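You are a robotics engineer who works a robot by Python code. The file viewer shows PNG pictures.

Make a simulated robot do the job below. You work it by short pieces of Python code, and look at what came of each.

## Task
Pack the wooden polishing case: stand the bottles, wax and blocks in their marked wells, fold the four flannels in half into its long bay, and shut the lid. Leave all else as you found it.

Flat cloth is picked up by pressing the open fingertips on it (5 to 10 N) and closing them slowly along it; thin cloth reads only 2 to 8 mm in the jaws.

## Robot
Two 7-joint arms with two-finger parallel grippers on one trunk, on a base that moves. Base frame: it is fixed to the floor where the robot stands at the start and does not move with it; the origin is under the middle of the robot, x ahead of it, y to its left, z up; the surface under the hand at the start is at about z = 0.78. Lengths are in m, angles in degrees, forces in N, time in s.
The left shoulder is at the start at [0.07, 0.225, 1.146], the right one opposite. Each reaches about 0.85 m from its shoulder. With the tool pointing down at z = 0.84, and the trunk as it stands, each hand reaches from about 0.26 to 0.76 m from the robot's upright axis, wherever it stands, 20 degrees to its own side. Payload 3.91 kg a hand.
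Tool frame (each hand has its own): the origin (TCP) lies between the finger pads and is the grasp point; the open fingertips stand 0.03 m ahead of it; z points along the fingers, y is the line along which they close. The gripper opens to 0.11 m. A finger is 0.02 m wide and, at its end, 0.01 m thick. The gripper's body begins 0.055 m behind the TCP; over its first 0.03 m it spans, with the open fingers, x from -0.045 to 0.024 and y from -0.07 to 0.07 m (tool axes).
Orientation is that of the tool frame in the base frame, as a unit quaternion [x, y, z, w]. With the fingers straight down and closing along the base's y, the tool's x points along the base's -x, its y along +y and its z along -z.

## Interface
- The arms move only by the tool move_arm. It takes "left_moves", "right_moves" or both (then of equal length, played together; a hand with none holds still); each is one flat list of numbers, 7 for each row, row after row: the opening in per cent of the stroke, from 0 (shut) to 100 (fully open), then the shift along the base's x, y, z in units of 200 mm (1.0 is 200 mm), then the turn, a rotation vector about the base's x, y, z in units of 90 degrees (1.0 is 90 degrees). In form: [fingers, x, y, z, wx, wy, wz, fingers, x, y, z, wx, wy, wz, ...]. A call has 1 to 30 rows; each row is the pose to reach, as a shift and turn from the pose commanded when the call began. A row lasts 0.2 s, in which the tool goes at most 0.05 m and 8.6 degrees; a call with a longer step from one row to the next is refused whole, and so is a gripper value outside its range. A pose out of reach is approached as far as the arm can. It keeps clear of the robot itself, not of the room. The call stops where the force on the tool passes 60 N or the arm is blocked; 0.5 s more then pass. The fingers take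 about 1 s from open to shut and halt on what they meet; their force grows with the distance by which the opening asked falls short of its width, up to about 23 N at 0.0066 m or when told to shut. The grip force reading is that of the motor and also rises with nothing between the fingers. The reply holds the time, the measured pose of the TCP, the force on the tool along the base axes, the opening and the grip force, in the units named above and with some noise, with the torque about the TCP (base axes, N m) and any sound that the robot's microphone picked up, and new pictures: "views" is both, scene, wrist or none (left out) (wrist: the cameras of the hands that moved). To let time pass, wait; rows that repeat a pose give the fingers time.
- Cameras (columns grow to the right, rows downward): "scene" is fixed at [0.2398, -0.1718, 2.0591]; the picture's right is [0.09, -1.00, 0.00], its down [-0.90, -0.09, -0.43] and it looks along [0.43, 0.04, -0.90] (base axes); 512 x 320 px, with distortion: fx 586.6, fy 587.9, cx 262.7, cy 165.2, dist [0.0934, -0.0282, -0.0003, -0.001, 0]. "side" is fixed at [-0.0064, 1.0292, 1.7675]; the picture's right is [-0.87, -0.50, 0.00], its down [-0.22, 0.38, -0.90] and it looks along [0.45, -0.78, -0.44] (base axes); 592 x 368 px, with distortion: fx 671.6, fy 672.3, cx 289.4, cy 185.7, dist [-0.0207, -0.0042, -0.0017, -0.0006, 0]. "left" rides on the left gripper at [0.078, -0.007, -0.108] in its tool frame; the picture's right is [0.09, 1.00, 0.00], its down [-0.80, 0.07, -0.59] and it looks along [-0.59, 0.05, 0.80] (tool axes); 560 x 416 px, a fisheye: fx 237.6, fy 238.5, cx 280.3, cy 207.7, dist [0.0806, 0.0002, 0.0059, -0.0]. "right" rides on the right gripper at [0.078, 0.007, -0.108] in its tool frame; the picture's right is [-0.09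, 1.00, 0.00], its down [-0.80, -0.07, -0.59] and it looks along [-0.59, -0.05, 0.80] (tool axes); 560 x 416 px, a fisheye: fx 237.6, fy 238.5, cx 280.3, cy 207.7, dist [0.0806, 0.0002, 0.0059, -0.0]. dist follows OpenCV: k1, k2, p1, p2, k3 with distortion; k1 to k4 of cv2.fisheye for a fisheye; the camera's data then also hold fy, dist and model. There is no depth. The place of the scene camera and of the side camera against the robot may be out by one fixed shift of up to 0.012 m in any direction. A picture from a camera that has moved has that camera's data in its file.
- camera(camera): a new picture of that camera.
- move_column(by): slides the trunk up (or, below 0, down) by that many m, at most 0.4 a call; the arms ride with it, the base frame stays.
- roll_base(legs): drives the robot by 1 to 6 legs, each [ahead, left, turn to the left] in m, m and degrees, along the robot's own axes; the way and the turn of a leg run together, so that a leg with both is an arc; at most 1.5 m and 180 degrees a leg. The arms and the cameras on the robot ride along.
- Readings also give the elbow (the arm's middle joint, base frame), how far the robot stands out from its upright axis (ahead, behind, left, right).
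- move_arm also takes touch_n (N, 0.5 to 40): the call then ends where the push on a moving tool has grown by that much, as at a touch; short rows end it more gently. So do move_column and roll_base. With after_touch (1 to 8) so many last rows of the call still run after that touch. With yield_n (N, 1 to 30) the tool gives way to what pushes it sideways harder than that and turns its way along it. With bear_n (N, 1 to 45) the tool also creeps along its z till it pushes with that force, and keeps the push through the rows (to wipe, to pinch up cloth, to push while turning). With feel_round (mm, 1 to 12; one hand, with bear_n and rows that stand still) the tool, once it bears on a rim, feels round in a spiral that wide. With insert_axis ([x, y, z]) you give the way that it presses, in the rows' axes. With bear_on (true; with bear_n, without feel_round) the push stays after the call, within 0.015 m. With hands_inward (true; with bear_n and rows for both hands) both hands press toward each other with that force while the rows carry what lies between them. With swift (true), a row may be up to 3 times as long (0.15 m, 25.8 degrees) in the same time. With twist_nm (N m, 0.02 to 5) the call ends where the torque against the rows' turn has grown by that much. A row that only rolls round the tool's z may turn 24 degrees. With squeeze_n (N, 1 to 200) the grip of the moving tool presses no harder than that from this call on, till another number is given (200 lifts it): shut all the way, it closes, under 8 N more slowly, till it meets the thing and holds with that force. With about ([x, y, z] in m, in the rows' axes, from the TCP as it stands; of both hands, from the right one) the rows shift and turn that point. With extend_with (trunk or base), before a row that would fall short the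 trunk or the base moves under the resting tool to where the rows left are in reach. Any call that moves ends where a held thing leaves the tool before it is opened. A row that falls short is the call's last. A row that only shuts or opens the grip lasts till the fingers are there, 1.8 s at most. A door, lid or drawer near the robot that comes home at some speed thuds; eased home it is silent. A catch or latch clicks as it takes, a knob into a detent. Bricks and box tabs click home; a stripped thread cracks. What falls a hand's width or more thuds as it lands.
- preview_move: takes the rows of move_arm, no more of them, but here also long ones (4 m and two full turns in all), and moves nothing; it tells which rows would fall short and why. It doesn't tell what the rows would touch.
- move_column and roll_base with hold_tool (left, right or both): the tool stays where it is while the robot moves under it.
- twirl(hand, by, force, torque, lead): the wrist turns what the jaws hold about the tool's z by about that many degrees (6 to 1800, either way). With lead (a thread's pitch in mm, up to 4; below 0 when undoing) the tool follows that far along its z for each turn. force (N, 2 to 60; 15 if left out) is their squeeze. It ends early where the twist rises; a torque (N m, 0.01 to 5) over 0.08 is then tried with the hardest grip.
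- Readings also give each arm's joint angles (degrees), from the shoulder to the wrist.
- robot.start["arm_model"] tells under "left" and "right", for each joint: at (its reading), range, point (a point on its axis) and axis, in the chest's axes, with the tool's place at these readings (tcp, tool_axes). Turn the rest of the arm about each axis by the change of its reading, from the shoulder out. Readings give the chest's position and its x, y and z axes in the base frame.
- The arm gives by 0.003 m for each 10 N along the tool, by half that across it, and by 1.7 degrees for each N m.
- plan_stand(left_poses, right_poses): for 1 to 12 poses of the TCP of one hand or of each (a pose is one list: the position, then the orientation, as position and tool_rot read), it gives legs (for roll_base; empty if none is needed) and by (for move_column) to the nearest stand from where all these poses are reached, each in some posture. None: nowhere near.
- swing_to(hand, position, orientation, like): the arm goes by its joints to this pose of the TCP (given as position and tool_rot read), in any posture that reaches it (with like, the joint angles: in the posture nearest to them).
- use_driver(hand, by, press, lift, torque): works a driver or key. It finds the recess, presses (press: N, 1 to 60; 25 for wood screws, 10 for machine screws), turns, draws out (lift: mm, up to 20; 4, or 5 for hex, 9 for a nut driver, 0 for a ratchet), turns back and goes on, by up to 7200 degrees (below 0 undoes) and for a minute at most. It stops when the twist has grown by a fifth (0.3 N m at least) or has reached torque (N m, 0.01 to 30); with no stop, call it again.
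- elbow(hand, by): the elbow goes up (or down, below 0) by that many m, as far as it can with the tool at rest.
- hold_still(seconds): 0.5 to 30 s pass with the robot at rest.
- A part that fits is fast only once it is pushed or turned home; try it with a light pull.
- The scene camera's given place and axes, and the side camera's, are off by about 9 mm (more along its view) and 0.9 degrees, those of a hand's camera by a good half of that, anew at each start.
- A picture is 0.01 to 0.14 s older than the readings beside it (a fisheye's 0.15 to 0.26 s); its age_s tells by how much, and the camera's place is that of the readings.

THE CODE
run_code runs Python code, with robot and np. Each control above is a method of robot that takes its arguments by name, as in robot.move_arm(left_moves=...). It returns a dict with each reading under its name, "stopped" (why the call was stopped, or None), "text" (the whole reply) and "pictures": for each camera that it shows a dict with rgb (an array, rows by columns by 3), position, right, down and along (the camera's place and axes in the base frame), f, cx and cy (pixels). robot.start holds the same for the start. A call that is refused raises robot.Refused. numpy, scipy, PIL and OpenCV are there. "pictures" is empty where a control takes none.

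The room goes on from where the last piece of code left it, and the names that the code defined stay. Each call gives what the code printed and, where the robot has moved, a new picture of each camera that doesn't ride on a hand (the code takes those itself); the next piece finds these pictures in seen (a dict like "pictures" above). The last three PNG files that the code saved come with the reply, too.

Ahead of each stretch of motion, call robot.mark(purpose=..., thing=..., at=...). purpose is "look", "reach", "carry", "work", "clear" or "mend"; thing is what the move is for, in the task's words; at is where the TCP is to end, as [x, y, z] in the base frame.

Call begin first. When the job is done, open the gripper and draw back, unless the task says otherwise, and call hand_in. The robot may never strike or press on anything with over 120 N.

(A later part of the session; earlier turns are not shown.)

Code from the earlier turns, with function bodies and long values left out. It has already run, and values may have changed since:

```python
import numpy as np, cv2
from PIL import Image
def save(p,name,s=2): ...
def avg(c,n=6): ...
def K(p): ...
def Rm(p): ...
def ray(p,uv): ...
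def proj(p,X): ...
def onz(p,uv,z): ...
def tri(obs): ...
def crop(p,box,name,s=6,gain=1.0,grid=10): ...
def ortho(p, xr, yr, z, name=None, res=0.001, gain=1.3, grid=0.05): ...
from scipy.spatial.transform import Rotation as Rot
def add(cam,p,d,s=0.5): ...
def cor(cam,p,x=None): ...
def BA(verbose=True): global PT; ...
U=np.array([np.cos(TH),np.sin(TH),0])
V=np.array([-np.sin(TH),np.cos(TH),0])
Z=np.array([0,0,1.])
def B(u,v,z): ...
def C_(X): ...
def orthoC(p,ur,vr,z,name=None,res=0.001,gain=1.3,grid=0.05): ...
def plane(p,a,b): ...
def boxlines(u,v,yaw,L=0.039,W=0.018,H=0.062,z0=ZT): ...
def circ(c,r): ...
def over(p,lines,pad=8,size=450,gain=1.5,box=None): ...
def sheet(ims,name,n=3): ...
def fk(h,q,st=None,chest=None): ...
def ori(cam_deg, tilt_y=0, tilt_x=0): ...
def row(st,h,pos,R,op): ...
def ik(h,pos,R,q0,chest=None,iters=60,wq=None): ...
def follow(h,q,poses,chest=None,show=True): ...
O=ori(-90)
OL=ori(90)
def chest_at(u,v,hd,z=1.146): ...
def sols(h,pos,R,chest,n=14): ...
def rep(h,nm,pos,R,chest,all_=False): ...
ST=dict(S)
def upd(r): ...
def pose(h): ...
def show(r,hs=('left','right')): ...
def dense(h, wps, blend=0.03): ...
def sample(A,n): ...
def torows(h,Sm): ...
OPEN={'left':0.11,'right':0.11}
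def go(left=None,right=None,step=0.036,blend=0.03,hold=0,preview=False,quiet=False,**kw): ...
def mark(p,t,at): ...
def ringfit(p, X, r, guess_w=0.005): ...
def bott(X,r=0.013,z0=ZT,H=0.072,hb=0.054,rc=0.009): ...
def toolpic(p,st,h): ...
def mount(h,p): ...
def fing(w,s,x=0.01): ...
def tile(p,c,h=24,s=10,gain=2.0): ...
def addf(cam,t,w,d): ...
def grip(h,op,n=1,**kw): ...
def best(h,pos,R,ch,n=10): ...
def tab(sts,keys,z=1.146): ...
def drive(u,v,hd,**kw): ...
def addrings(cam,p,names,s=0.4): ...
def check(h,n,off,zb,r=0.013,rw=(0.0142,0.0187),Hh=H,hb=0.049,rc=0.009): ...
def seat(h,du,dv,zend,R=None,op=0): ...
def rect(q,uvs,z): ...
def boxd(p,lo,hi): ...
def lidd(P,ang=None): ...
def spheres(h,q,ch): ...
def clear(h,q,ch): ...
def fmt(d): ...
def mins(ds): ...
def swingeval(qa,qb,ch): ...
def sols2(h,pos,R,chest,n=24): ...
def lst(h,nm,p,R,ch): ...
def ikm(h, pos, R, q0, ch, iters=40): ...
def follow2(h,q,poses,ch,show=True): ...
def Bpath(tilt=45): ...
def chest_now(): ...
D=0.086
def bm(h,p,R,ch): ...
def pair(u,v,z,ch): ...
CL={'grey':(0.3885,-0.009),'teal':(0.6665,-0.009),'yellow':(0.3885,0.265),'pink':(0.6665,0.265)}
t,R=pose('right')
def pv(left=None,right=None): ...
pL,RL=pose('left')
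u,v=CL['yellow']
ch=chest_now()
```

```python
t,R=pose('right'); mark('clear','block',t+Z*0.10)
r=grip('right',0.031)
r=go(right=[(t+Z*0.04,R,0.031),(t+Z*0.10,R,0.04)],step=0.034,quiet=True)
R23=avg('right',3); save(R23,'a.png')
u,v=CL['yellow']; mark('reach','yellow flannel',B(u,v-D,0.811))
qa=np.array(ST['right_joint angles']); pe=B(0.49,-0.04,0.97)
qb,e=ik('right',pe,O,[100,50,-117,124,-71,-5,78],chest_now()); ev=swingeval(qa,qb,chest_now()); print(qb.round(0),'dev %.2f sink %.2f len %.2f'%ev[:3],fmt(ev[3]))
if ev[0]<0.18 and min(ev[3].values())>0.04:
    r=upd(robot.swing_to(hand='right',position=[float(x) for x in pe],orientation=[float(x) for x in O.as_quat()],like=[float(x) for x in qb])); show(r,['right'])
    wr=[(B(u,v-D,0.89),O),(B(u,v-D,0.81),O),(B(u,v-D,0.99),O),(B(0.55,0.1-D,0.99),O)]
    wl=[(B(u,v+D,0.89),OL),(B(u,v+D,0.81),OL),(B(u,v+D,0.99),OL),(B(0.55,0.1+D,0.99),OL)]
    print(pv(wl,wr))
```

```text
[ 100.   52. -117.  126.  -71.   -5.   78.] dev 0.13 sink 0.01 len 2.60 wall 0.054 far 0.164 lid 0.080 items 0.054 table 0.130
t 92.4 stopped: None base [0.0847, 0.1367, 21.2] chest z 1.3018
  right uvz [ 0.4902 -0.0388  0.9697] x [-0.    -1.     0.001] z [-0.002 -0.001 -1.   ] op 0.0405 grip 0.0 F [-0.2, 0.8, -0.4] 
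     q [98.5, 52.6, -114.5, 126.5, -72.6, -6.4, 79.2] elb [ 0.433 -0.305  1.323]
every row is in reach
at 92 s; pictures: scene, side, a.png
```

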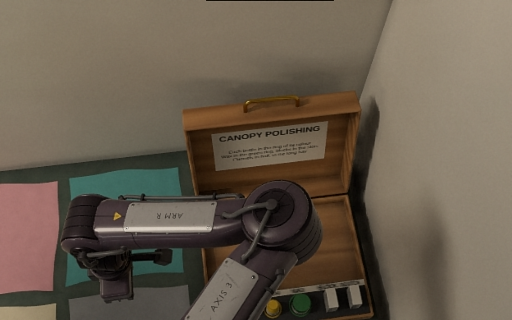

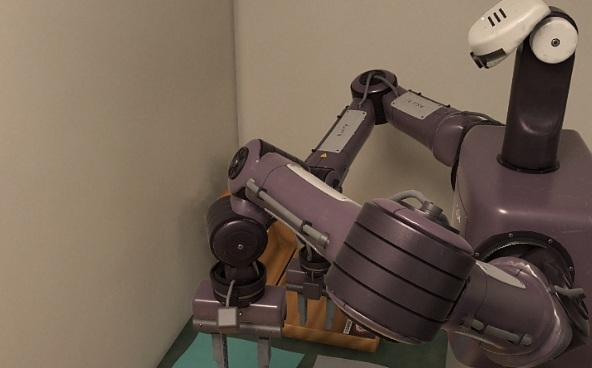

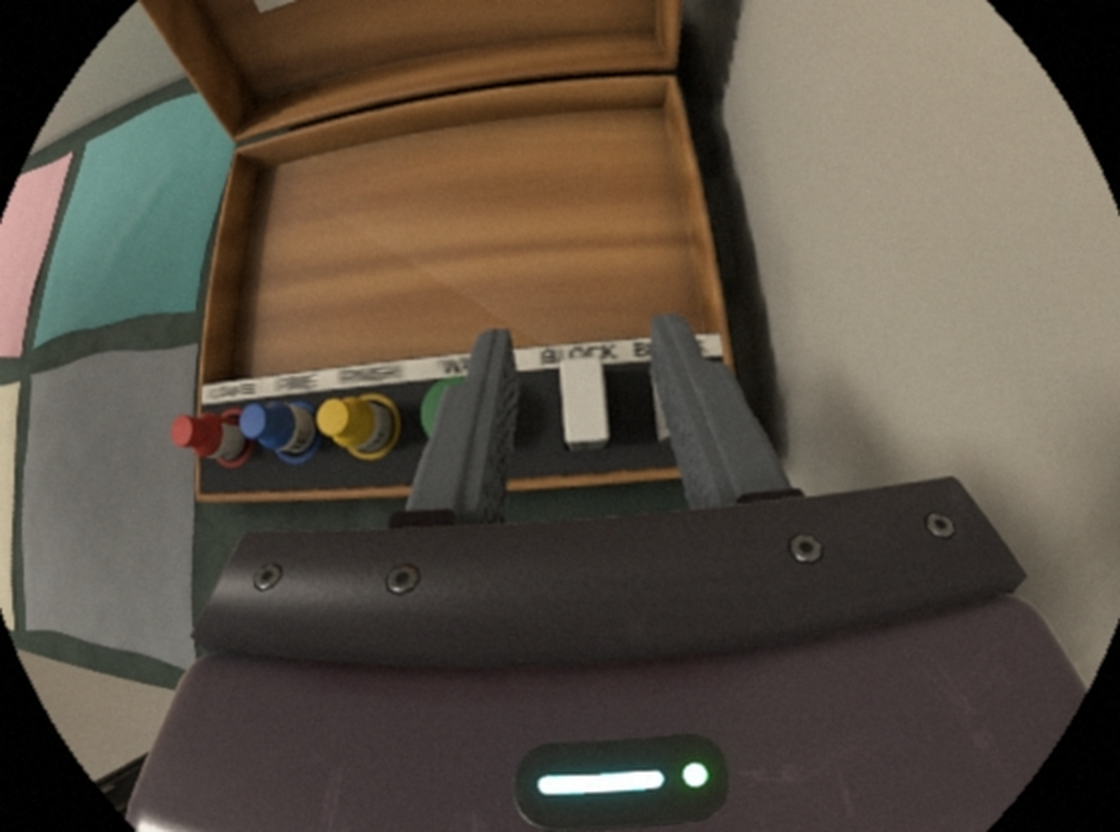

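```python
OPN=0.045
def pinchpts(k):
    u,v=CL[k]; return B(u+0.0015,v-0.002+D,0.817),B(u-0.0035,v-0.002-D,0.817)
a,b=pinchpts('yellow'); mark('reach','yellow flannel',a)
r=go(left=[(a+Z*0.07,OL,OPN),(a,OL,OPN)],right=[(b+Z*0.07,O,OPN),(b,O,OPN)],step=0.036,blend=0.03)
def both(name='a.png',n=2,g=1.3):
    A=avg('left',n); Bb=avg('right',n)
    im=np.hstack([A['rgb'][:290],Bb['rgb'][:290]]); im=cv2.resize(np.clip(im*g,0,255).astype(np.uint8),None,fx=1.7,fy=1.7,interpolation=cv2.INTER_CUBIC); Image.fromarray(im).save(name); return A,Bb
A,Bb=both()
```

```text
t 95.7 stopped: None base [0.0847, 0.1367, 21.2] chest z 1.3013
  left uvz [0.3906 0.3478 0.8172] x [ 0.003  1.    -0.002] z [ 0.004 -0.002 -1.   ] op 0.043 grip 0.1 F [-1.0, 1.0, 0.1] 
     q [77.8, 48.6, -125.5, 116.1, -51.0, -25.9, 53.5] elb [0.329 0.58  1.246]
  right uvz [0.3852 0.1765 0.8177] x [ 0.001 -1.    -0.002] z [-0.001  0.002 -1.   ] op 0.0435 grip 0.0 F [1.1, -0.1, -0.3] 
     q [73.3, 1.9, -118.6, 98.5, -63.2, -20.8, 103.0] elb [ 0.492 -0.062  1.206]
   ["left joints allow a turn about the tool's z of: [230.0, -120.0]", "right joints allow a turn about the tool's z of: [80.0, -160.0]"]
at 96 s; pictures: scene, side, a.png
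```

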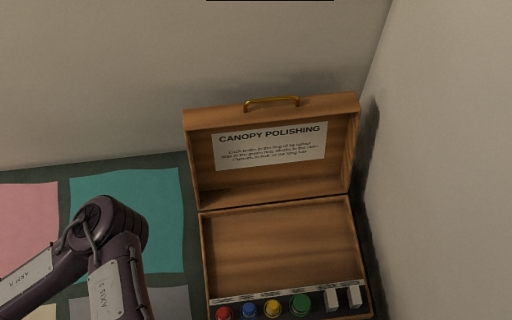

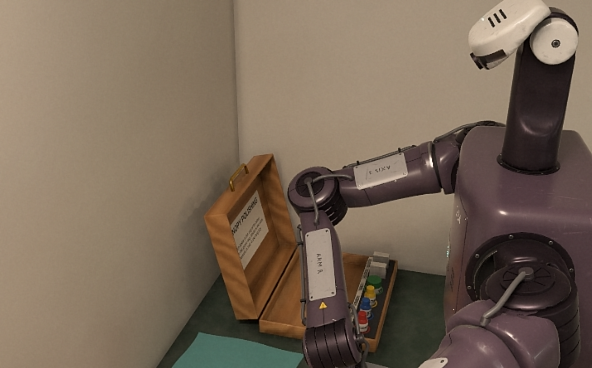

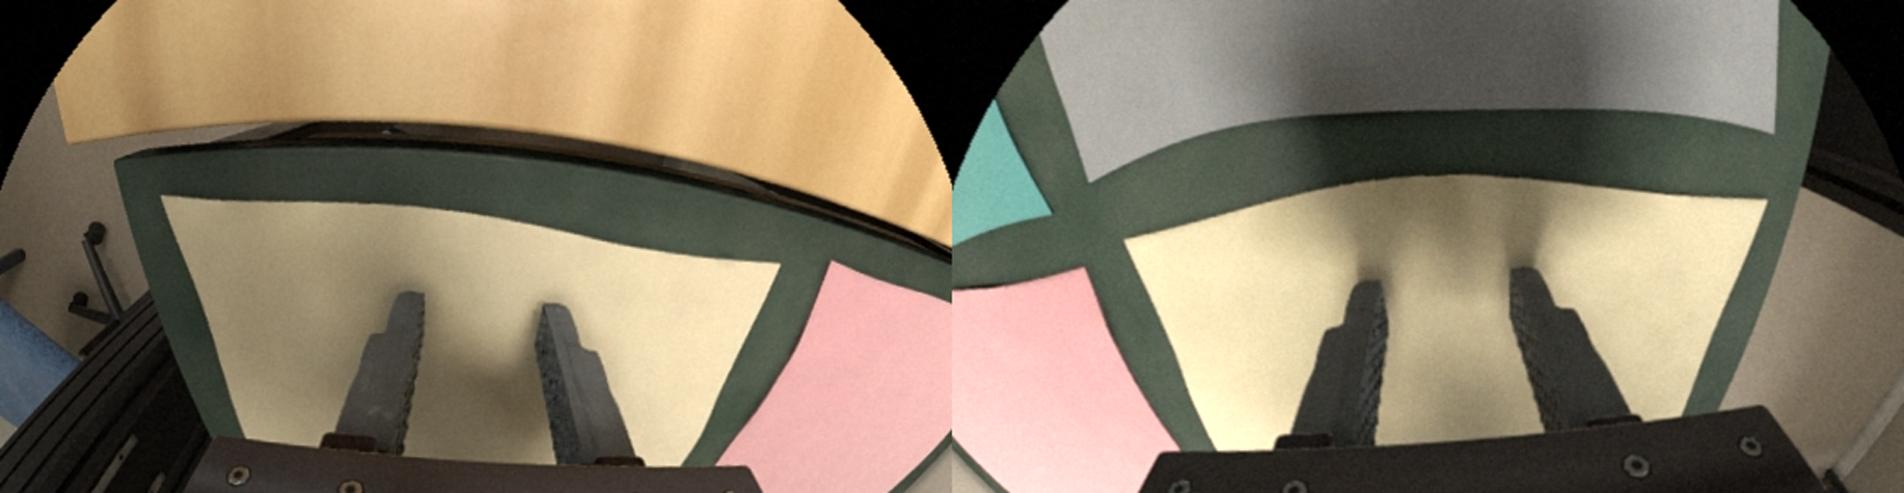

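```python
print('L corners',C_(onz(cor('left',A),[(94.3,114.5),(458.5,155)],0.781)).round(4).tolist(),'R corners',C_(onz(cor('right',Bb),[(101,140.5),(479.3,117)],0.781)).round(4).tolist())
def pinch(n0=6,nc=9,F=7):
    o=OPEN['left']/0.11*100; rows=[]
    for f in [1]*n0+list(np.linspace(1,0,nc+1)[1:])+[0,0]: rows+=[float(o*f),0,0,0,0,0,0]
    r=upd(robot.move_arm(left_moves=rows,right_moves=rows,bear_n=F,squeeze_n=200)); OPEN['left']=OPEN['right']=0; show(r); return r
mark('work','yellow flannel',a-Z*0.006)
r=pinch()
A,Bb=both()
```

```text
L corners [[0.2629, 0.3917, 0.781], [0.5139, 0.3844, 0.781]] R corners [[0.5065, 0.138, 0.781], [0.2557, 0.1451, 0.781]]
t 101.5 stopped: None base [0.0847, 0.1367, 21.2] chest z 1.3014
  left uvz [0.3904 0.3475 0.8116] x [ 0.003  1.    -0.006] z [ 0.005 -0.006 -1.   ] op 0.0022 grip 23.0 F [2.2, -0.7, 5.8] 
     q [76.8, 48.5, -125.4, 115.1, -50.0, -26.0, 52.4] elb [0.328 0.579 1.242]
  right uvz [0.3847 0.1764 0.8115] x [ 0.004 -1.    -0.002] z [-0.004  0.002 -1.   ] op 0.0022 grip 22.5 F [0.2, 0.7, 7.3] 
     q [72.4, 1.9, -119.0, 97.4, -62.5, -21.1, 101.8] elb [ 0.49  -0.062  1.202]
   ["left joints allow a turn about the tool's z of: [230.0, -130.0]", "right joints allow a turn about the tool's z of: [80.0, -150.0]"]
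at 102 s; pictures: scene, side, a.png
```

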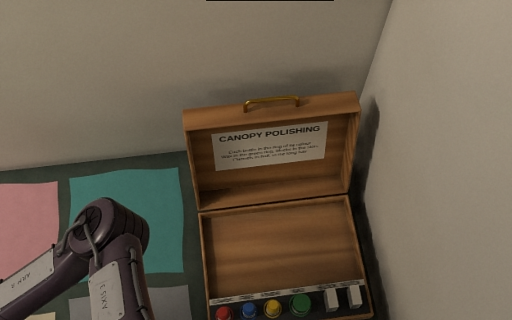

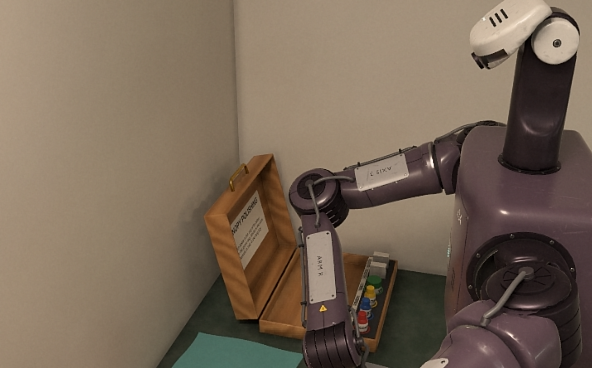

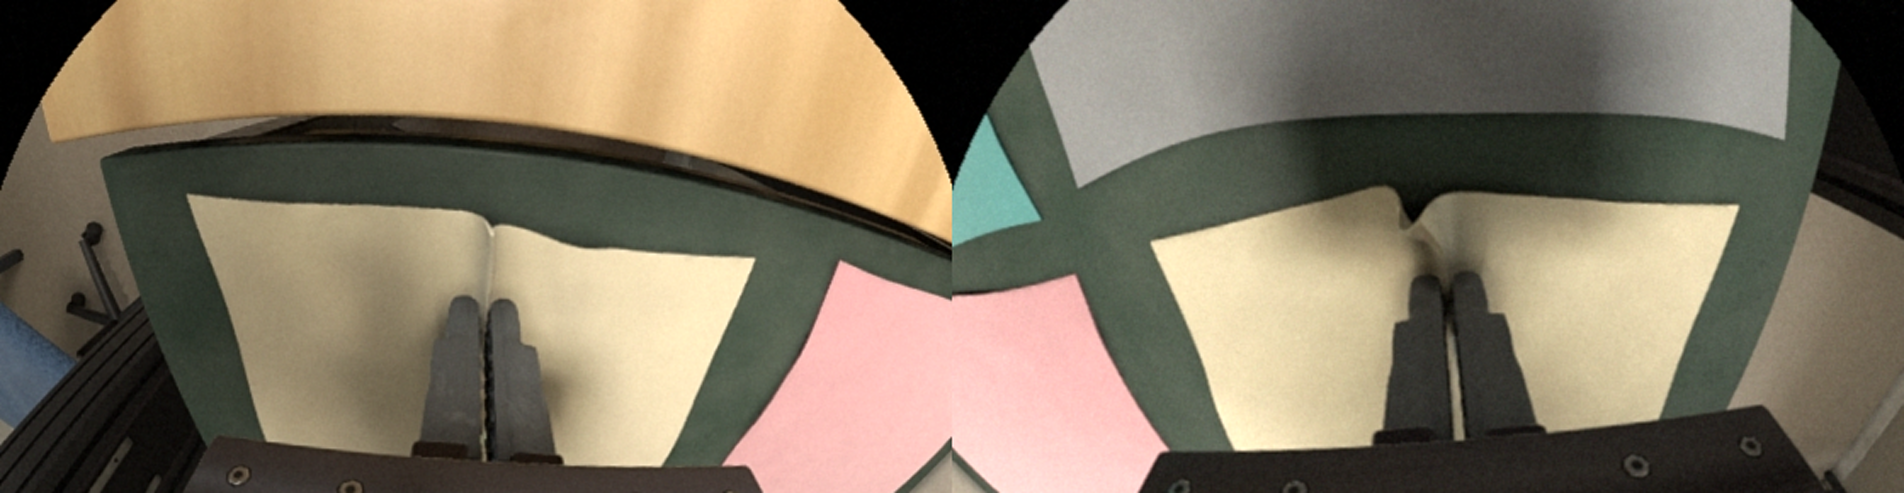

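```python
pl_,_=pose('left'); pr_,_=pose('right'); HALF=np.linalg.norm(pl_-pr_)/2; print(HALF)
def pairw(ws,op=0):
    # ws: (u,v,z,yaw[,tilt]) of the point between the hands
    L=[];Rr=[]
    for w in ws:
        u,v,z,yaw=w[:4]; tl=w[4] if len(w)>4 else 0; o=w[5] if len(w)>5 else op
        Rz=Rot.from_euler('z',yaw,degrees=True); Rt=Rz*Rot.from_rotvec(-V*np.radians(tl)); c=B(u,v,z); d=Rz.apply(V)*HALF
        L.append((c+d,Rt*OL,o)); Rr.append((c-d,Rt*O,o))
    return L,Rr
def pair_now():
    a,_=pose('left'); b,_=pose('right'); c=C_((a+b)/2); d=C_(a-b); return np.array([*c,np.degrees(np.arctan2(-d[0],d[1]))])
def gopair(ws,step=0.03,blend=0.03,hold=0,preview=False,tilt0=0,**kw):
    # rigid motion of both hands along a rounded path
    w0=list(pair_now())+[tilt0,OPEN['left']]; W=np.array([w0]+[list(w)+[0,OPEN['left']][len(w)-4:] for w in ws],float); A=[]
    for a,b in zip(W[:-1],W[1:]):
        n=max(2,int(max(np.linalg.norm((b-a)[:3])+np.radians(abs(b[3]-a[3]))*HALF*0.6,np.radians(np.hypot(*(b-a)[3:5]))*0.3)/0.002)); A+=[a+(b-a)*t for t in np.arange(n)/n]
    A=np.array(A+[W[-1]]); k=min(int(blend/0.002),len(A)//2-1)
    if k>0:
        pad=np.r_[2*A[0]-A[k:0:-1],A,2*A[-1]-A[-2:-k-2:-1]]; A=np.array([pad[i:i+2*k+1].mean(0) for i in range(len(A))])
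    n=int(np.ceil(len(A)*0.002/step)); t=np.arange(1,n+1)/n; s=0.5*t+0.5*(3*t**2-2*t**3)
    Sm=np.array([np.interp(s*(len(A)-1),np.arange(len(A)),A[:,j]) for j in range(6)]).T; Sm=np.r_[Sm,np.repeat(Sm[-1:],hold,0)]
    assert len(Sm)<=30,len(Sm)
    L,Rr=pairw(Sm); rows={h+'_moves':[float(x) for p,R,o in w for x in row(ST,h,p,R,float(np.clip(o,0,0.11)))] for h,w in(('left',L),('right',Rr))}
    tx=robot.preview_move(**rows)['text']
    if preview or tx!='every row is in reach': print('PREVIEW',len(Sm),tx); return None
    r=upd(robot.move_arm(**rows,**kw)); OPEN['left']=OPEN['right']=W[-1,5]; show(r); return r
c=pair_now(); mark('work','yellow flannel',B(c[0]+0.03,c[1]+HALF,0.98))
r=gopair([(c[0],c[1],0.92,c[3]),(c[0]+0.03,c[1]-0.01,0.98,c[3])],step=0.02)
A,Bb=both()
```

```text
0.08559642223831555
t 104.5 stopped: None base [0.0847, 0.1367, 21.2] chest z 1.301
  left uvz [0.4202 0.338  0.9767] x [0.029 1.    0.   ] z [-0.003  0.    -1.   ] op 0.0022 grip 22.6 F [0.6, -0.5, -0.9] 
     q [98.7, 52.6, -113.4, 131.4, -74.2, -6.9, 67.9] elb [0.319 0.592 1.323]
  right uvz [0.4148 0.1659 0.9776] x [-0.034 -0.999 -0.001] z [ 0.002  0.001 -1.   ] op 0.0022 grip 22.8 F [-1.0, 1.2, -0.9] 
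     q [98.9, 7.3, -109.1, 117.0, -70.0, -0.5, 117.4] elb [ 0.507 -0.087  1.341]
   ["left joints allow a turn about the tool's z of: [240.0, -100.0]", "right joints allow a turn about the tool's z of: [50.0, -290.0]"]
at 105 s; pictures: scene, side, a.png
```

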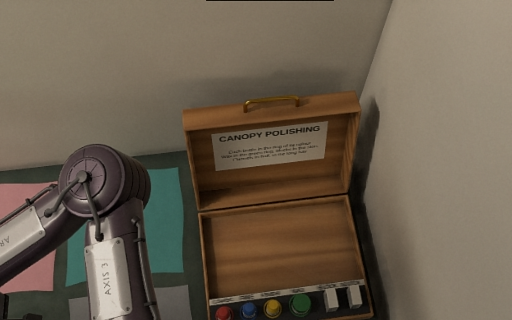

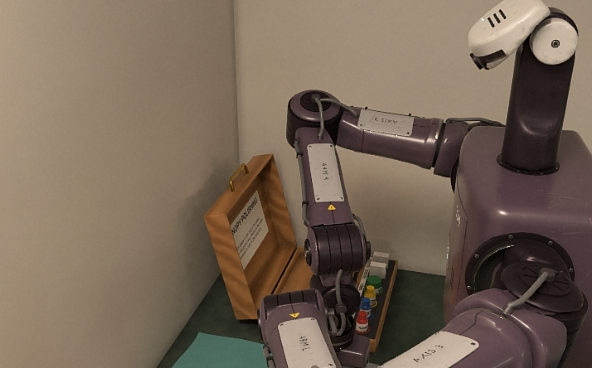

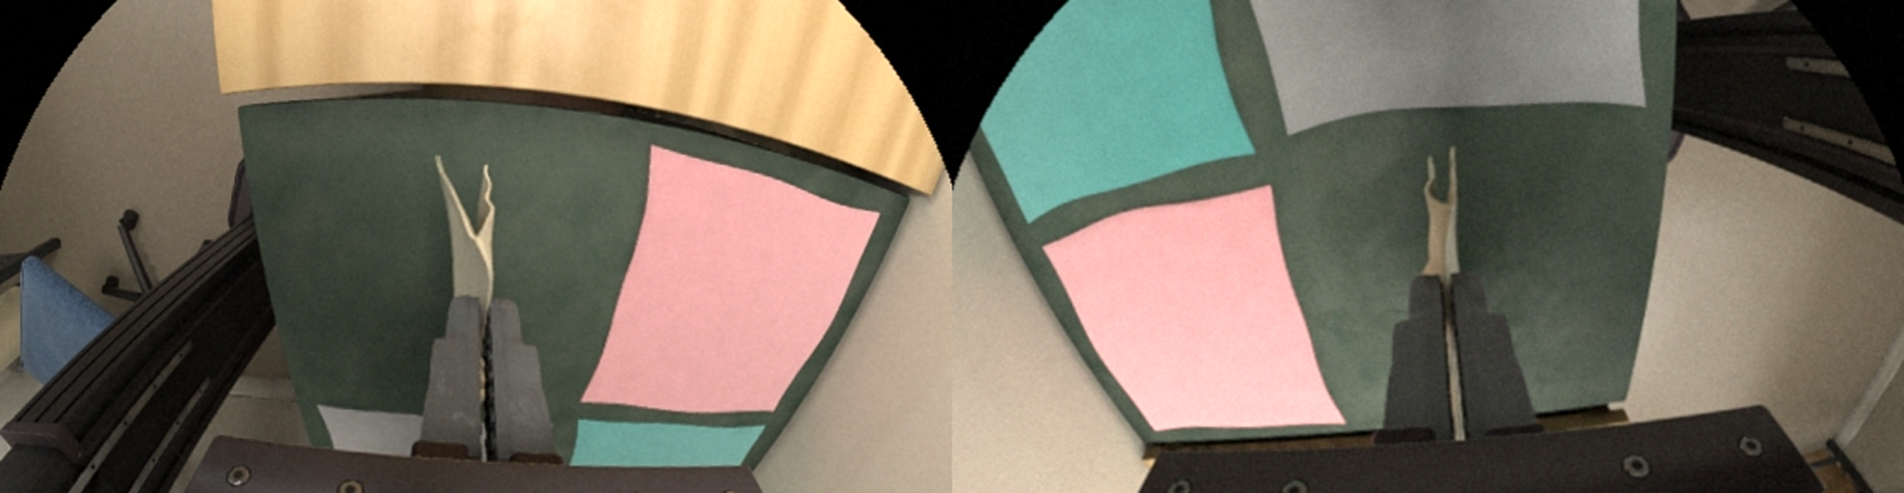

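```python
VC=-0.327
def lay(vc=VC,u0=0.632,u1=0.51,zf=0.0):
    return [(0.56,-0.06,0.98,-12),(0.605,vc+0.03,0.975,0),(u0,vc,0.94+zf,0),(u0-0.012,vc,0.917+zf,0),(u1,vc,0.824+zf,0),(u1,vc,0.92,0)]
for st in[(0.13,0.045,-29),(0.13,0.03,-27),(0.145,0.04,-28),(0.15,0.02,-26)]:
    ch=chest_at(*st,1.30); L,Rr=pairw(lay()); o=[]
    for h,w in(('left',L),('right',Rr)):
        q=np.array(ST[h+'_joint angles']); ms=[]; cl=[]
        for i,(p,R,_) in enumerate(w):
            q,out=follow2(h,q,[(str(i),p,R)],ch,False); ms.append(int(out[0][1])); cl.append(clear(h,q,ch))
        print(st,h,ms,fmt(mins(cl)),'elb',C_(fk(h,q,chest=ch)[2][3]).round(3))
```

```text
(0.13, 0.045, -29) left [16, 20, 14, 14, 13, 14] wall 0.258 far 0.128 lid 0.001 items 0.021 table 0.013 elb [0.528 0.019 1.308]
(0.13, 0.045, -29) right [23, 18, 2, 11, 21, 21] wall 0.034 far 0.128 lid 0.001 items 0.021 table 0.013 elb [ 0.25  -0.429  1.308]
(0.13, 0.03, -27) left [16, 20, 14, 14, 13, 15] wall 0.257 far 0.128 lid 0.001 items 0.021 table 0.013 elb [0.529 0.018 1.309]
(0.13, 0.03, -27) right [22, 17, 16, 19, 21, 21] wall 0.034 far 0.128 lid 0.001 items 0.021 table 0.013 elb [ 0.254 -0.449  1.309]
(0.145, 0.04, -28) left [15, 20, 14, 14, 13, 14] wall 0.258 far 0.128 lid 0.001 items 0.021 table 0.013 elb [0.54  0.017 1.309]
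(0.145, 0.04, -28) right [23, 19, 18, 20, 22, 22] wall 0.034 far 0.128 lid 0.001 items 0.021 table 0.013 elb [ 0.255 -0.444  1.315]
(0.15, 0.02, -26) left [17, 20, 16, 16, 14, 15] wall 0.258 far 0.128 lid 0.001 items 0.021 table 0.013 elb [0.548 0.014 1.311]
(0.15, 0.02, -26) right [24, 20, 18, 20, 23, 20] wall 0.024 far 0.128 lid 0.001 items 0.021 table 0.013 elb [ 0.259 -0.471  1.31 ]
at 105 s; pictures: none, as the robot has not moved
```

```python
SB=(0.14,0.04,-28)
mark('carry','yellow flannel',B(0.51,VC+HALF,0.824))
r=drive(*SB)
print(pair_now())
r=gopair([(0.57,-0.08,0.98,-10),(0.61,VC+0.04,0.975,0),(0.632,VC,0.945,0)],step=0.028)
A,Bb=both()
```

```text
leg [ 0.038 -0.067] -35.0
t 107.2 stopped: None base [0.1213, 0.0745, -13.9] chest z 1.301
  left uvz [0.5201 0.0483 0.9767] x [0.602 0.799 0.001] z [-0.001  0.002 -1.   ] op 0.0022 grip 22.9 F [-0.4, -2.4, 1.0] 
     q [98.7, 52.6, -113.4, 131.5, -74.2, -6.9, 68.0] elb [0.585 0.312 1.323]
  right uvz [ 0.4163 -0.0889  0.9774] x [-0.605 -0.796 -0.001] z [ 0.003 -0.001 -1.   ] op 0.0022 grip 22.8 F [-0.7, 1.6, -1.7] 
     q [98.9, 7.3, -109.2, 117.1, -70.0, -0.5, 117.4] elb [ 0.346 -0.349  1.341]
base uv [0.136 0.043 0.   ]
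[ 4.68199952e-01 -2.02718318e-02  9.77050000e-01 -3.71080555e+01]
t 111.5 stopped: None base [0.1213, 0.0743, -13.9] chest z 1.3008
  left uvz [ 0.6323 -0.2424  0.9452] x [ 0.004  1.    -0.003] z [ 0.002 -0.003 -1.   ] op 0.0022 grip 23.8 F [1.2, -1.7, -1.2] 
     q [91.6, -4.6, -116.3, 52.7, -68.9, 16.6, 88.0] elb [0.548 0.027 1.3  ]
  right uvz [ 0.6326 -0.4138  0.9447] x [-0.003 -1.    -0.001] z [ 0.002  0.001 -1.   ] op 0.0022 grip 22.6 F [-0.7, 0.5, 0.0] 
     q [90.9, 5.8, -126.4, 37.5, -66.2, 28.5, 9.6] elb [ 0.351 -0.346  1.294]
   ["left joints allow a turn about the tool's z of: [280.0, -100.0]", "right joints allow a turn about the tool's z of: [190.0, -200.0]"]
at 112 s; pictures: scene, side, a.png
```

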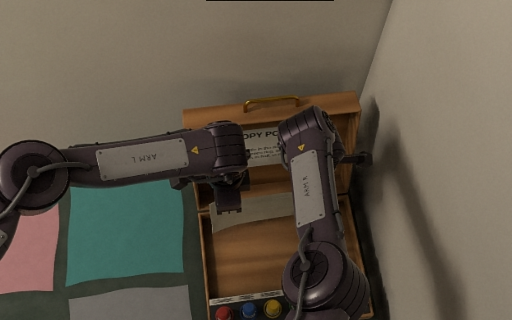

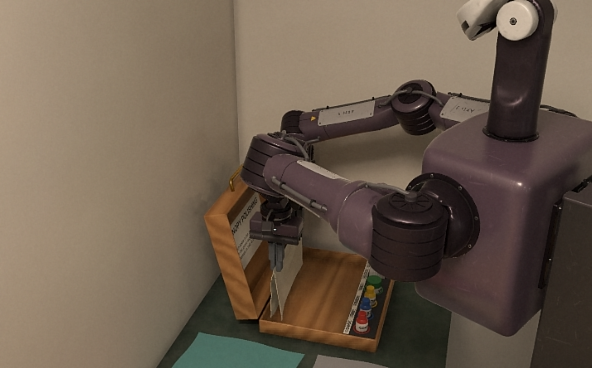

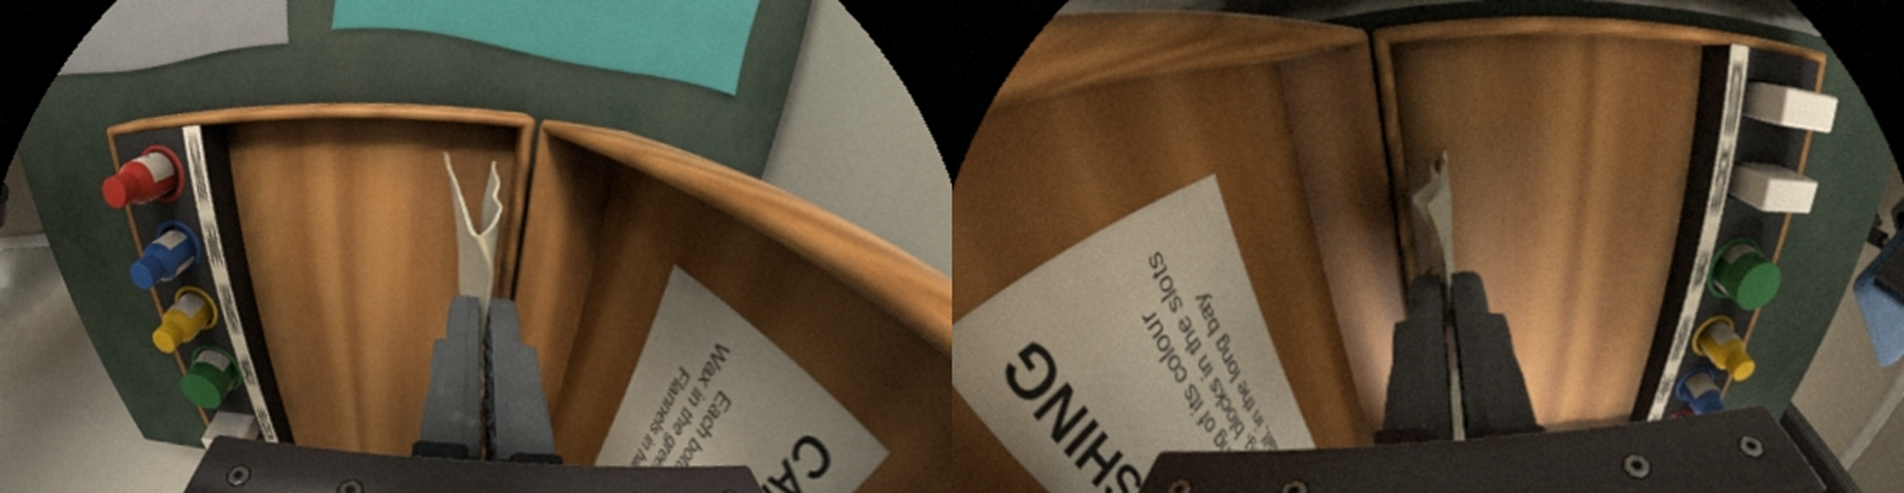

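```python
sd=avg('side',6); crop(sd,(245,235,325,335),'a.png',9,1.4,5)
qa_=cor('left',A); qs=cor('side',sd)
for uv in[(262.3,89.5),(290.5,95)]:
    print([C_(onz(qa_,[uv],z))[0].round(3).tolist() for z in(0.80,0.81,0.82)],[proj(qs,onz(qa_,[uv],z))[0].round(1).tolist() for z in(0.80,0.81,0.82)])
```

```text
[[0.61, -0.202, 0.8], [0.61, -0.2, 0.81], [0.611, -0.199, 0.82]] [[280.9, 321.5], [280.4, 318.3], [279.9, 315.2]]
[[0.638, -0.205, 0.8], [0.637, -0.203, 0.81], [0.637, -0.202, 0.82]] [[269.5, 318.6], [269.4, 315.6], [269.4, 312.6]]
at 112 s; pictures: a.png
```

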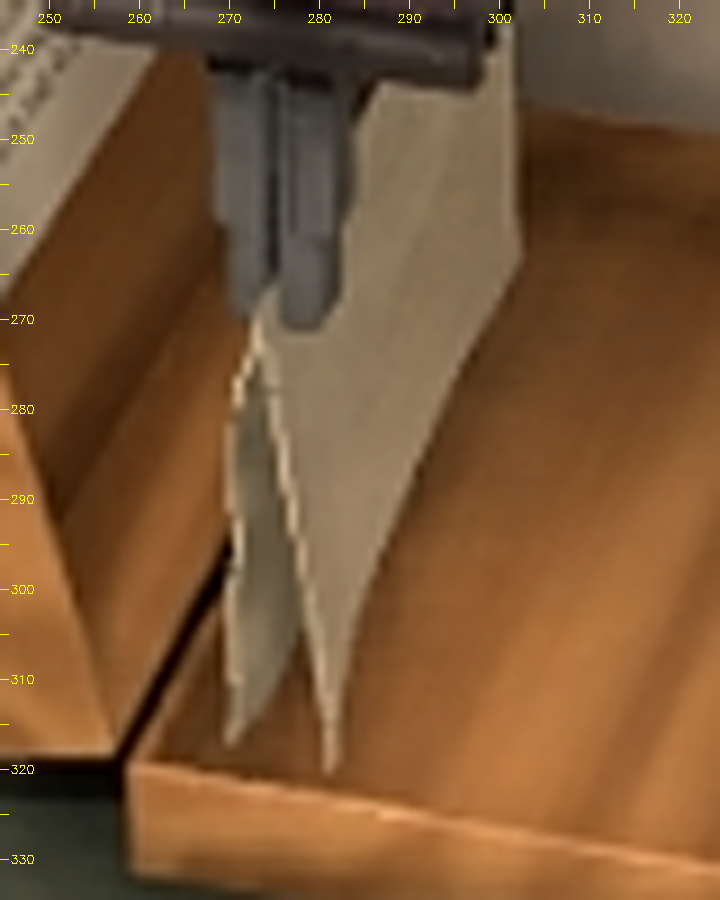

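```python
mark('carry','yellow flannel',B(0.505,VC+HALF,0.824))
r=gopair([(0.629,VC,0.931,0),(0.593,VC,0.912,0),(0.505,VC,0.8245,0)],step=0.011,blend=0.008)
A,Bb=both(); sd=avg('side',4); crop(sd,(245,235,390,355),'b.png',7,1.4,5)
```

```text
t 116.4 stopped: None base [0.1213, 0.0743, -13.9] chest z 1.3018
  left uvz [ 0.5043 -0.2409  0.8241] x [-0.002  1.     0.006] z [-0.005  0.006 -1.   ] op 0.0022 grip 23.0 F [1.3, -2.0, 0.4] 
     q [77.3, -9.6, -118.4, 59.7, -61.4, 1.9, 101.3] elb [0.524 0.011 1.228]
  right uvz [ 0.5043 -0.4124  0.8247] x [ 0.007 -1.    -0.004] z [ 0.002  0.004 -1.   ] op 0.0022 grip 23.0 F [-1.2, 0.6, 0.4] 
     q [82.6, 29.0, -122.1, 69.9, -53.8, 5.4, 16.0] elb [ 0.266 -0.433  1.257]
   ["left joints allow a turn about the tool's z of: [290.0, -120.0]", "right joints allow a turn about the tool's z of: [180.0, -200.0]"]
at 116 s; pictures: scene, side, a.png, b.png
```

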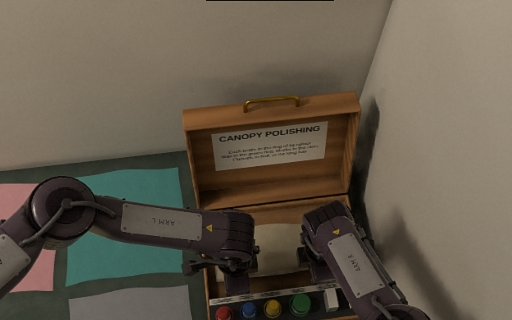

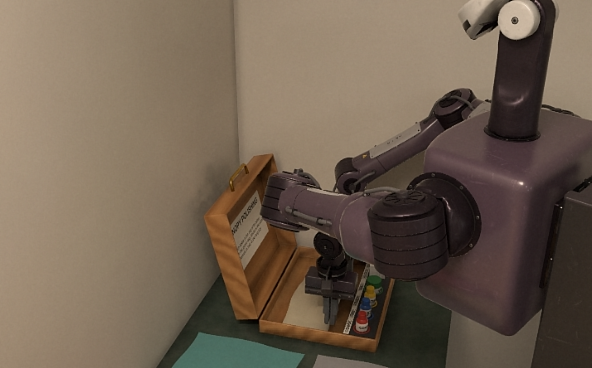

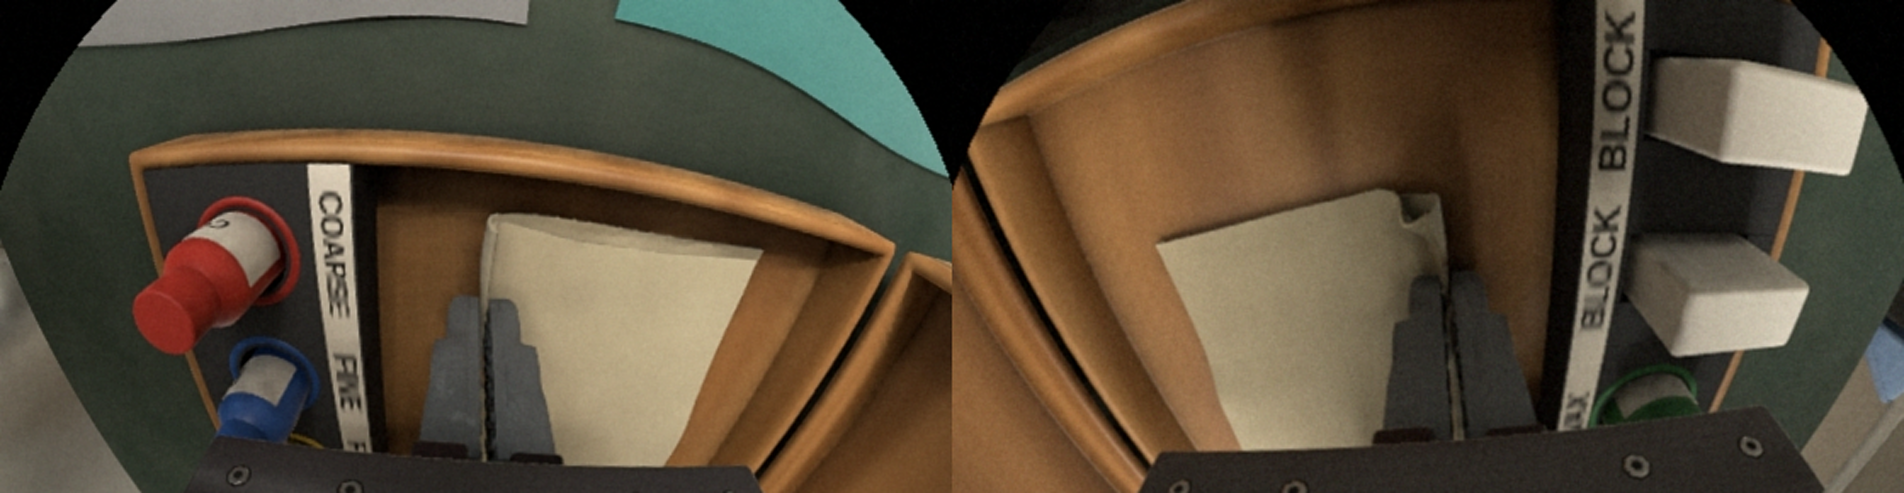

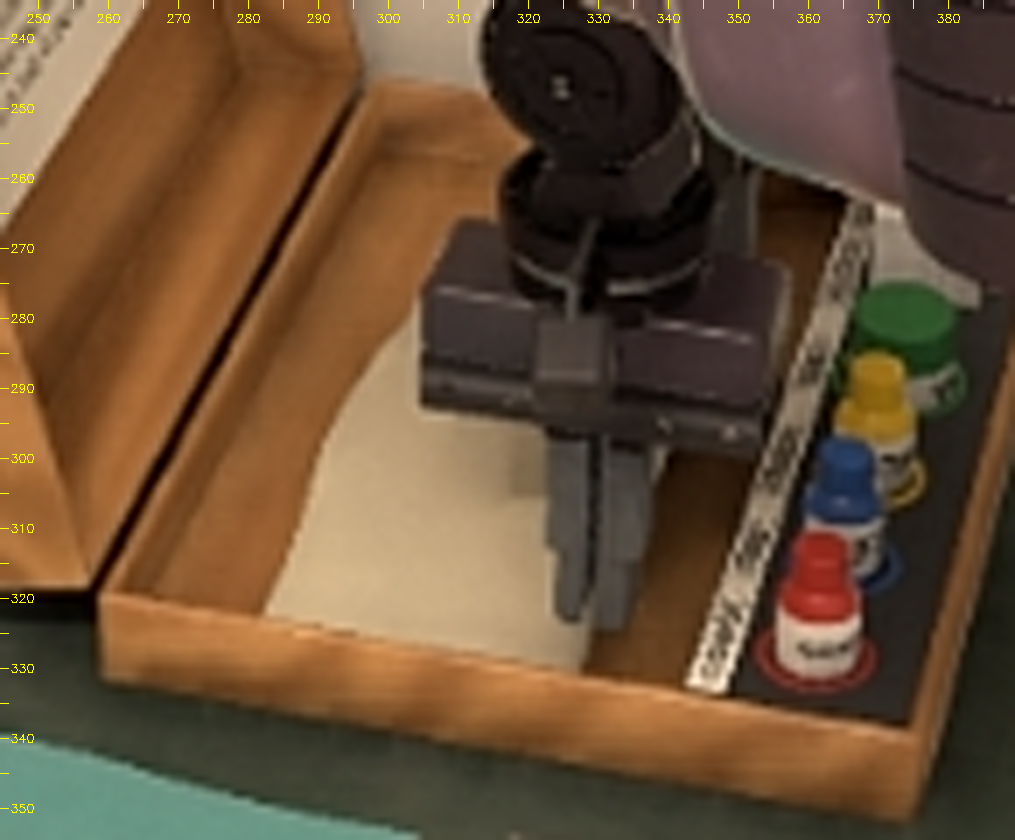

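```python
mark('clear','yellow flannel',B(0.50,VC+HALF,0.90))
def gripboth(op,n=1):
    rows=[op/0.11*100,0,0,0,0,0,0]*n; r=upd(robot.move_arm(left_moves=rows,right_moves=rows)); OPEN['left']=OPEN['right']=op; return r
r=gripboth(0.026); print(r['left_opening'],r['right_opening'])
A,Bb=both()
```

```text
0.0263 0.0263
at 119 s; pictures: scene, side, a.png
```

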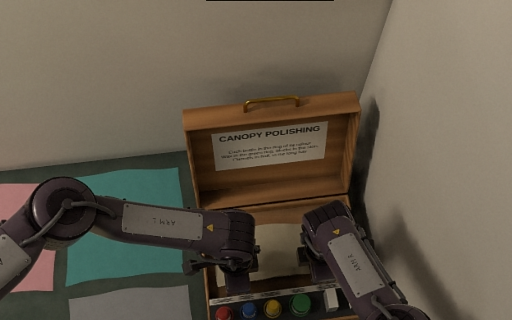

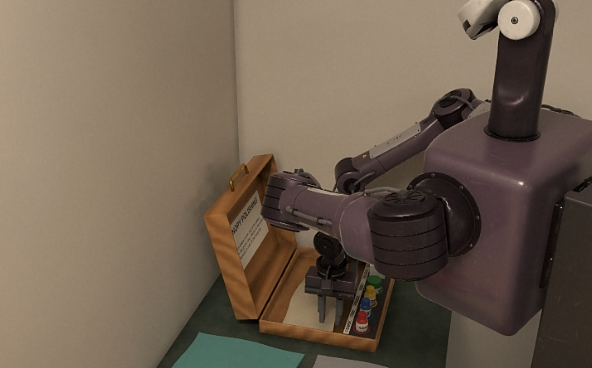

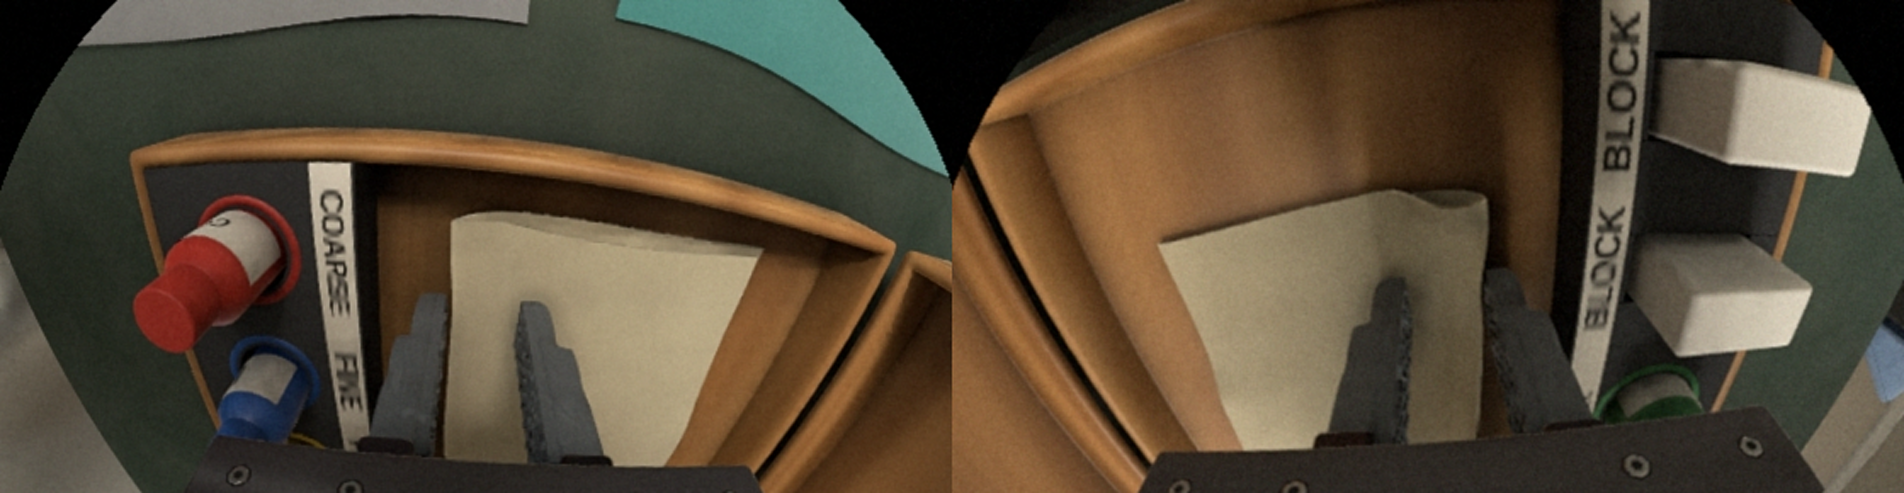

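```python
a,b=pinchpts('grey'); pl_,_=pose('left'); pr_,_=pose('right')
wl=[(pl_+Z*0.095,OL),(a+Z*0.10+U*0.05,OL),(a,OL),(a+Z*0.11,OL),(a+Z*0.16+U*0.06,OL),(B(0.61,VC+HALF,0.975),OL)]
wr=[(pr_+Z*0.095,O),(b+Z*0.10+U*0.05,O),(b,O),(b+Z*0.11,O),(b+Z*0.16+U*0.06,O),(B(0.61,VC-HALF,0.975),O)]
tx=pv(wl,wr); print(tx)
if tx=='every row is in reach':
    mark('reach','grey flannel',a)
    r=go(left=[(pl_+Z*0.09,OL,0.026),(a+Z*0.09+U*0.07-V*0.03,OL,OPN),(a+Z*0.04,OL,OPN),(a,OL,OPN)],right=[(pr_+Z*0.09,O,0.026),(b+Z*0.09+U*0.07-V*0.03,O,OPN),(b+Z*0.04,O,OPN),(b,O,OPN)],step=0.036,blend=0.02)
    A,Bb=both(); sc=avg('scene',5); orthoC(cor('scene',sc),(0.40,0.70),(-0.55,-0.13),0.79,'b.png',0.0005,1.5,0.05)
```

```text
every row is in reach
t 122.8 stopped: None base [0.1213, 0.0743, -13.9] chest z 1.3015
  left uvz [0.3902 0.0748 0.8172] x [-0.004  1.    -0.003] z [ 0.002 -0.003 -1.   ] op 0.044 grip 0.1 F [0.6, -0.6, -0.4] 
     q [68.3, 40.9, -125.7, 125.5, -54.3, -41.4, 104.8] elb [0.583 0.264 1.203]
  right uvz [ 0.386  -0.0967  0.8174] x [-0.004 -1.     0.006] z [-0.001 -0.006 -1.   ] op 0.0454 grip 0.1 F [-0.7, 0.7, 0.0] 
     q [75.0, 7.3, -120.7, 102.9, -61.3, -21.7, 66.3] elb [ 0.335 -0.347  1.214]
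   ["left joints allow a turn about the tool's z of: [290.0, -80.0]", "right joints allow a turn about the tool's z of: [120.0, -260.0]"]
at 123 s; pictures: scene, side, a.png, b.png
```

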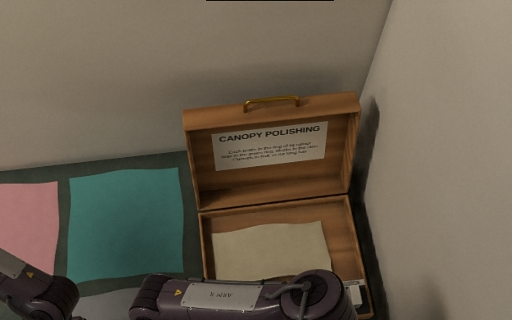

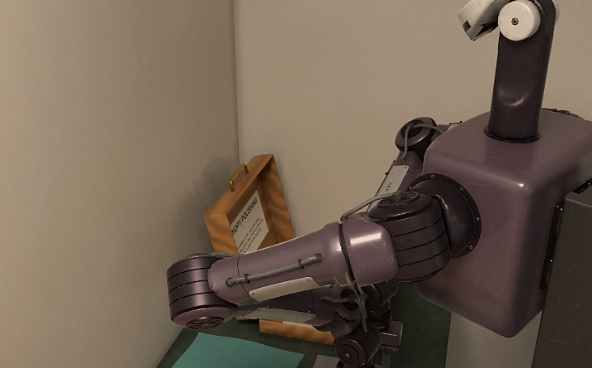

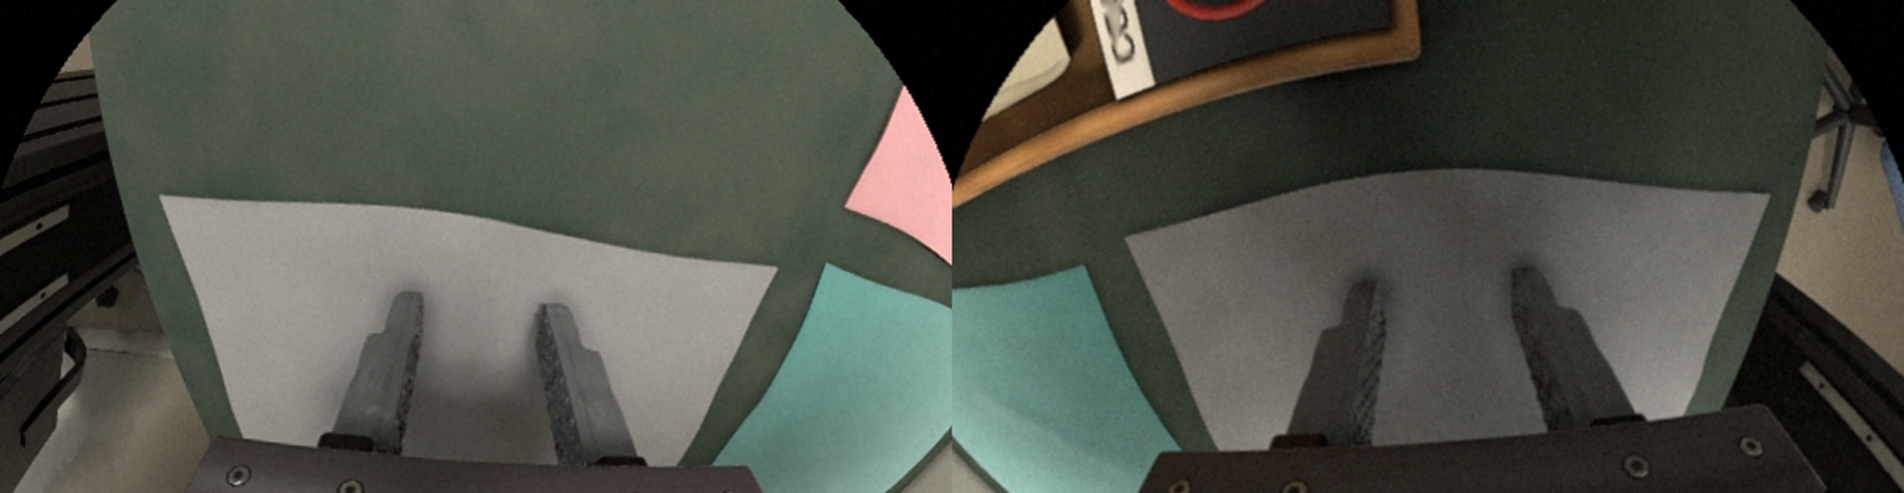

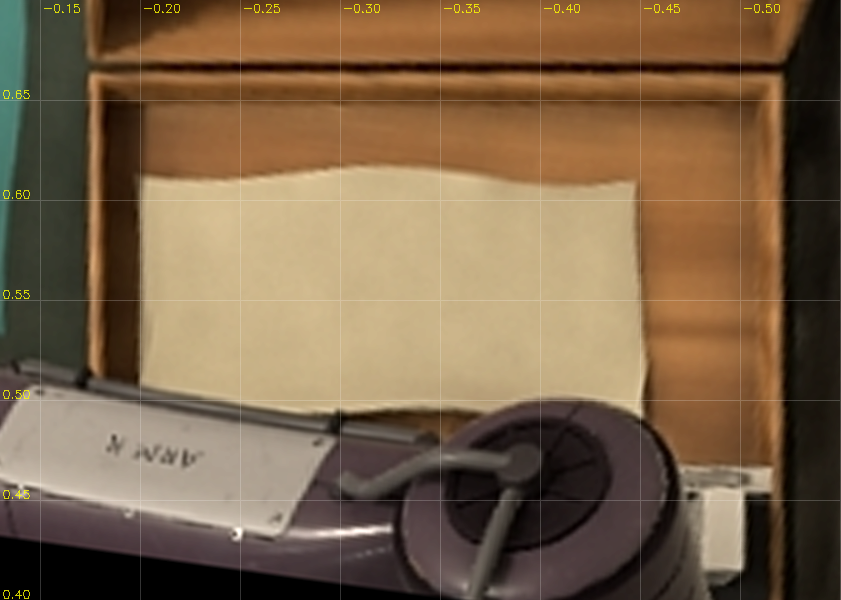

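```python
mark('work','grey flannel',a-Z*0.006)
r=pinch(n0=4)
ok=all(0.0012<r[h+'_opening']<0.008 for h in('left','right'))
A,Bb=both('b.png')
if ok:
    c=pair_now(); HALF=np.linalg.norm(pose('left')[0]-pose('right')[0])/2
    mark('carry','grey flannel',B(0.505,VC+HALF,0.829))
    r=gopair([(c[0],c[1],0.92,c[3]),(0.47,c[1]-0.01,0.98,0),(0.57,-0.10,0.98,0),(0.61,VC+0.04,0.975,0),(0.632,VC,0.948,0)],step=0.026,blend=0.024)
    A,Bb=both(); sd=avg('side',4); crop(sd,(245,235,390,355),'c.png',6,1.4,5)
```

```text
t 126.8 stopped: stopped in row 9 (right hand): the held thing left the tool; the commanded pose is now the measured one base [0.1213, 0.0743, -13.9] chest z 1.3013
  left uvz [0.3902 0.0752 0.8117] x [ 0.003  1.    -0.007] z [ 0.001 -0.007 -1.   ] op 0.0186 grip 0.9 F [0.7, -1.1, 2.8] 
     q [67.7, 41.2, -126.0, 124.6, -52.6, -41.4, 102.6] elb [0.582 0.267 1.201]
  right uvz [ 0.3859 -0.0965  0.8115] x [-0.004 -1.     0.003] z [-0.    -0.003 -1.   ] op 0.0179 grip 0.4 F [-0.9, -0.3, 1.5] 
     q [74.3, 7.2, -121.1, 102.0, -60.5, -22.1, 65.5] elb [ 0.335 -0.345  1.21 ]
   ["left joints allow a turn about the tool's z of: [280.0, -80.0]", "right joints allow a turn about the tool's z of: [120.0, -250.0]", 'stopped in row 9 (right hand): the held thing left the tool; the commanded pose is now the measured one']
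at 127 s; pictures: scene, side, b.png
```

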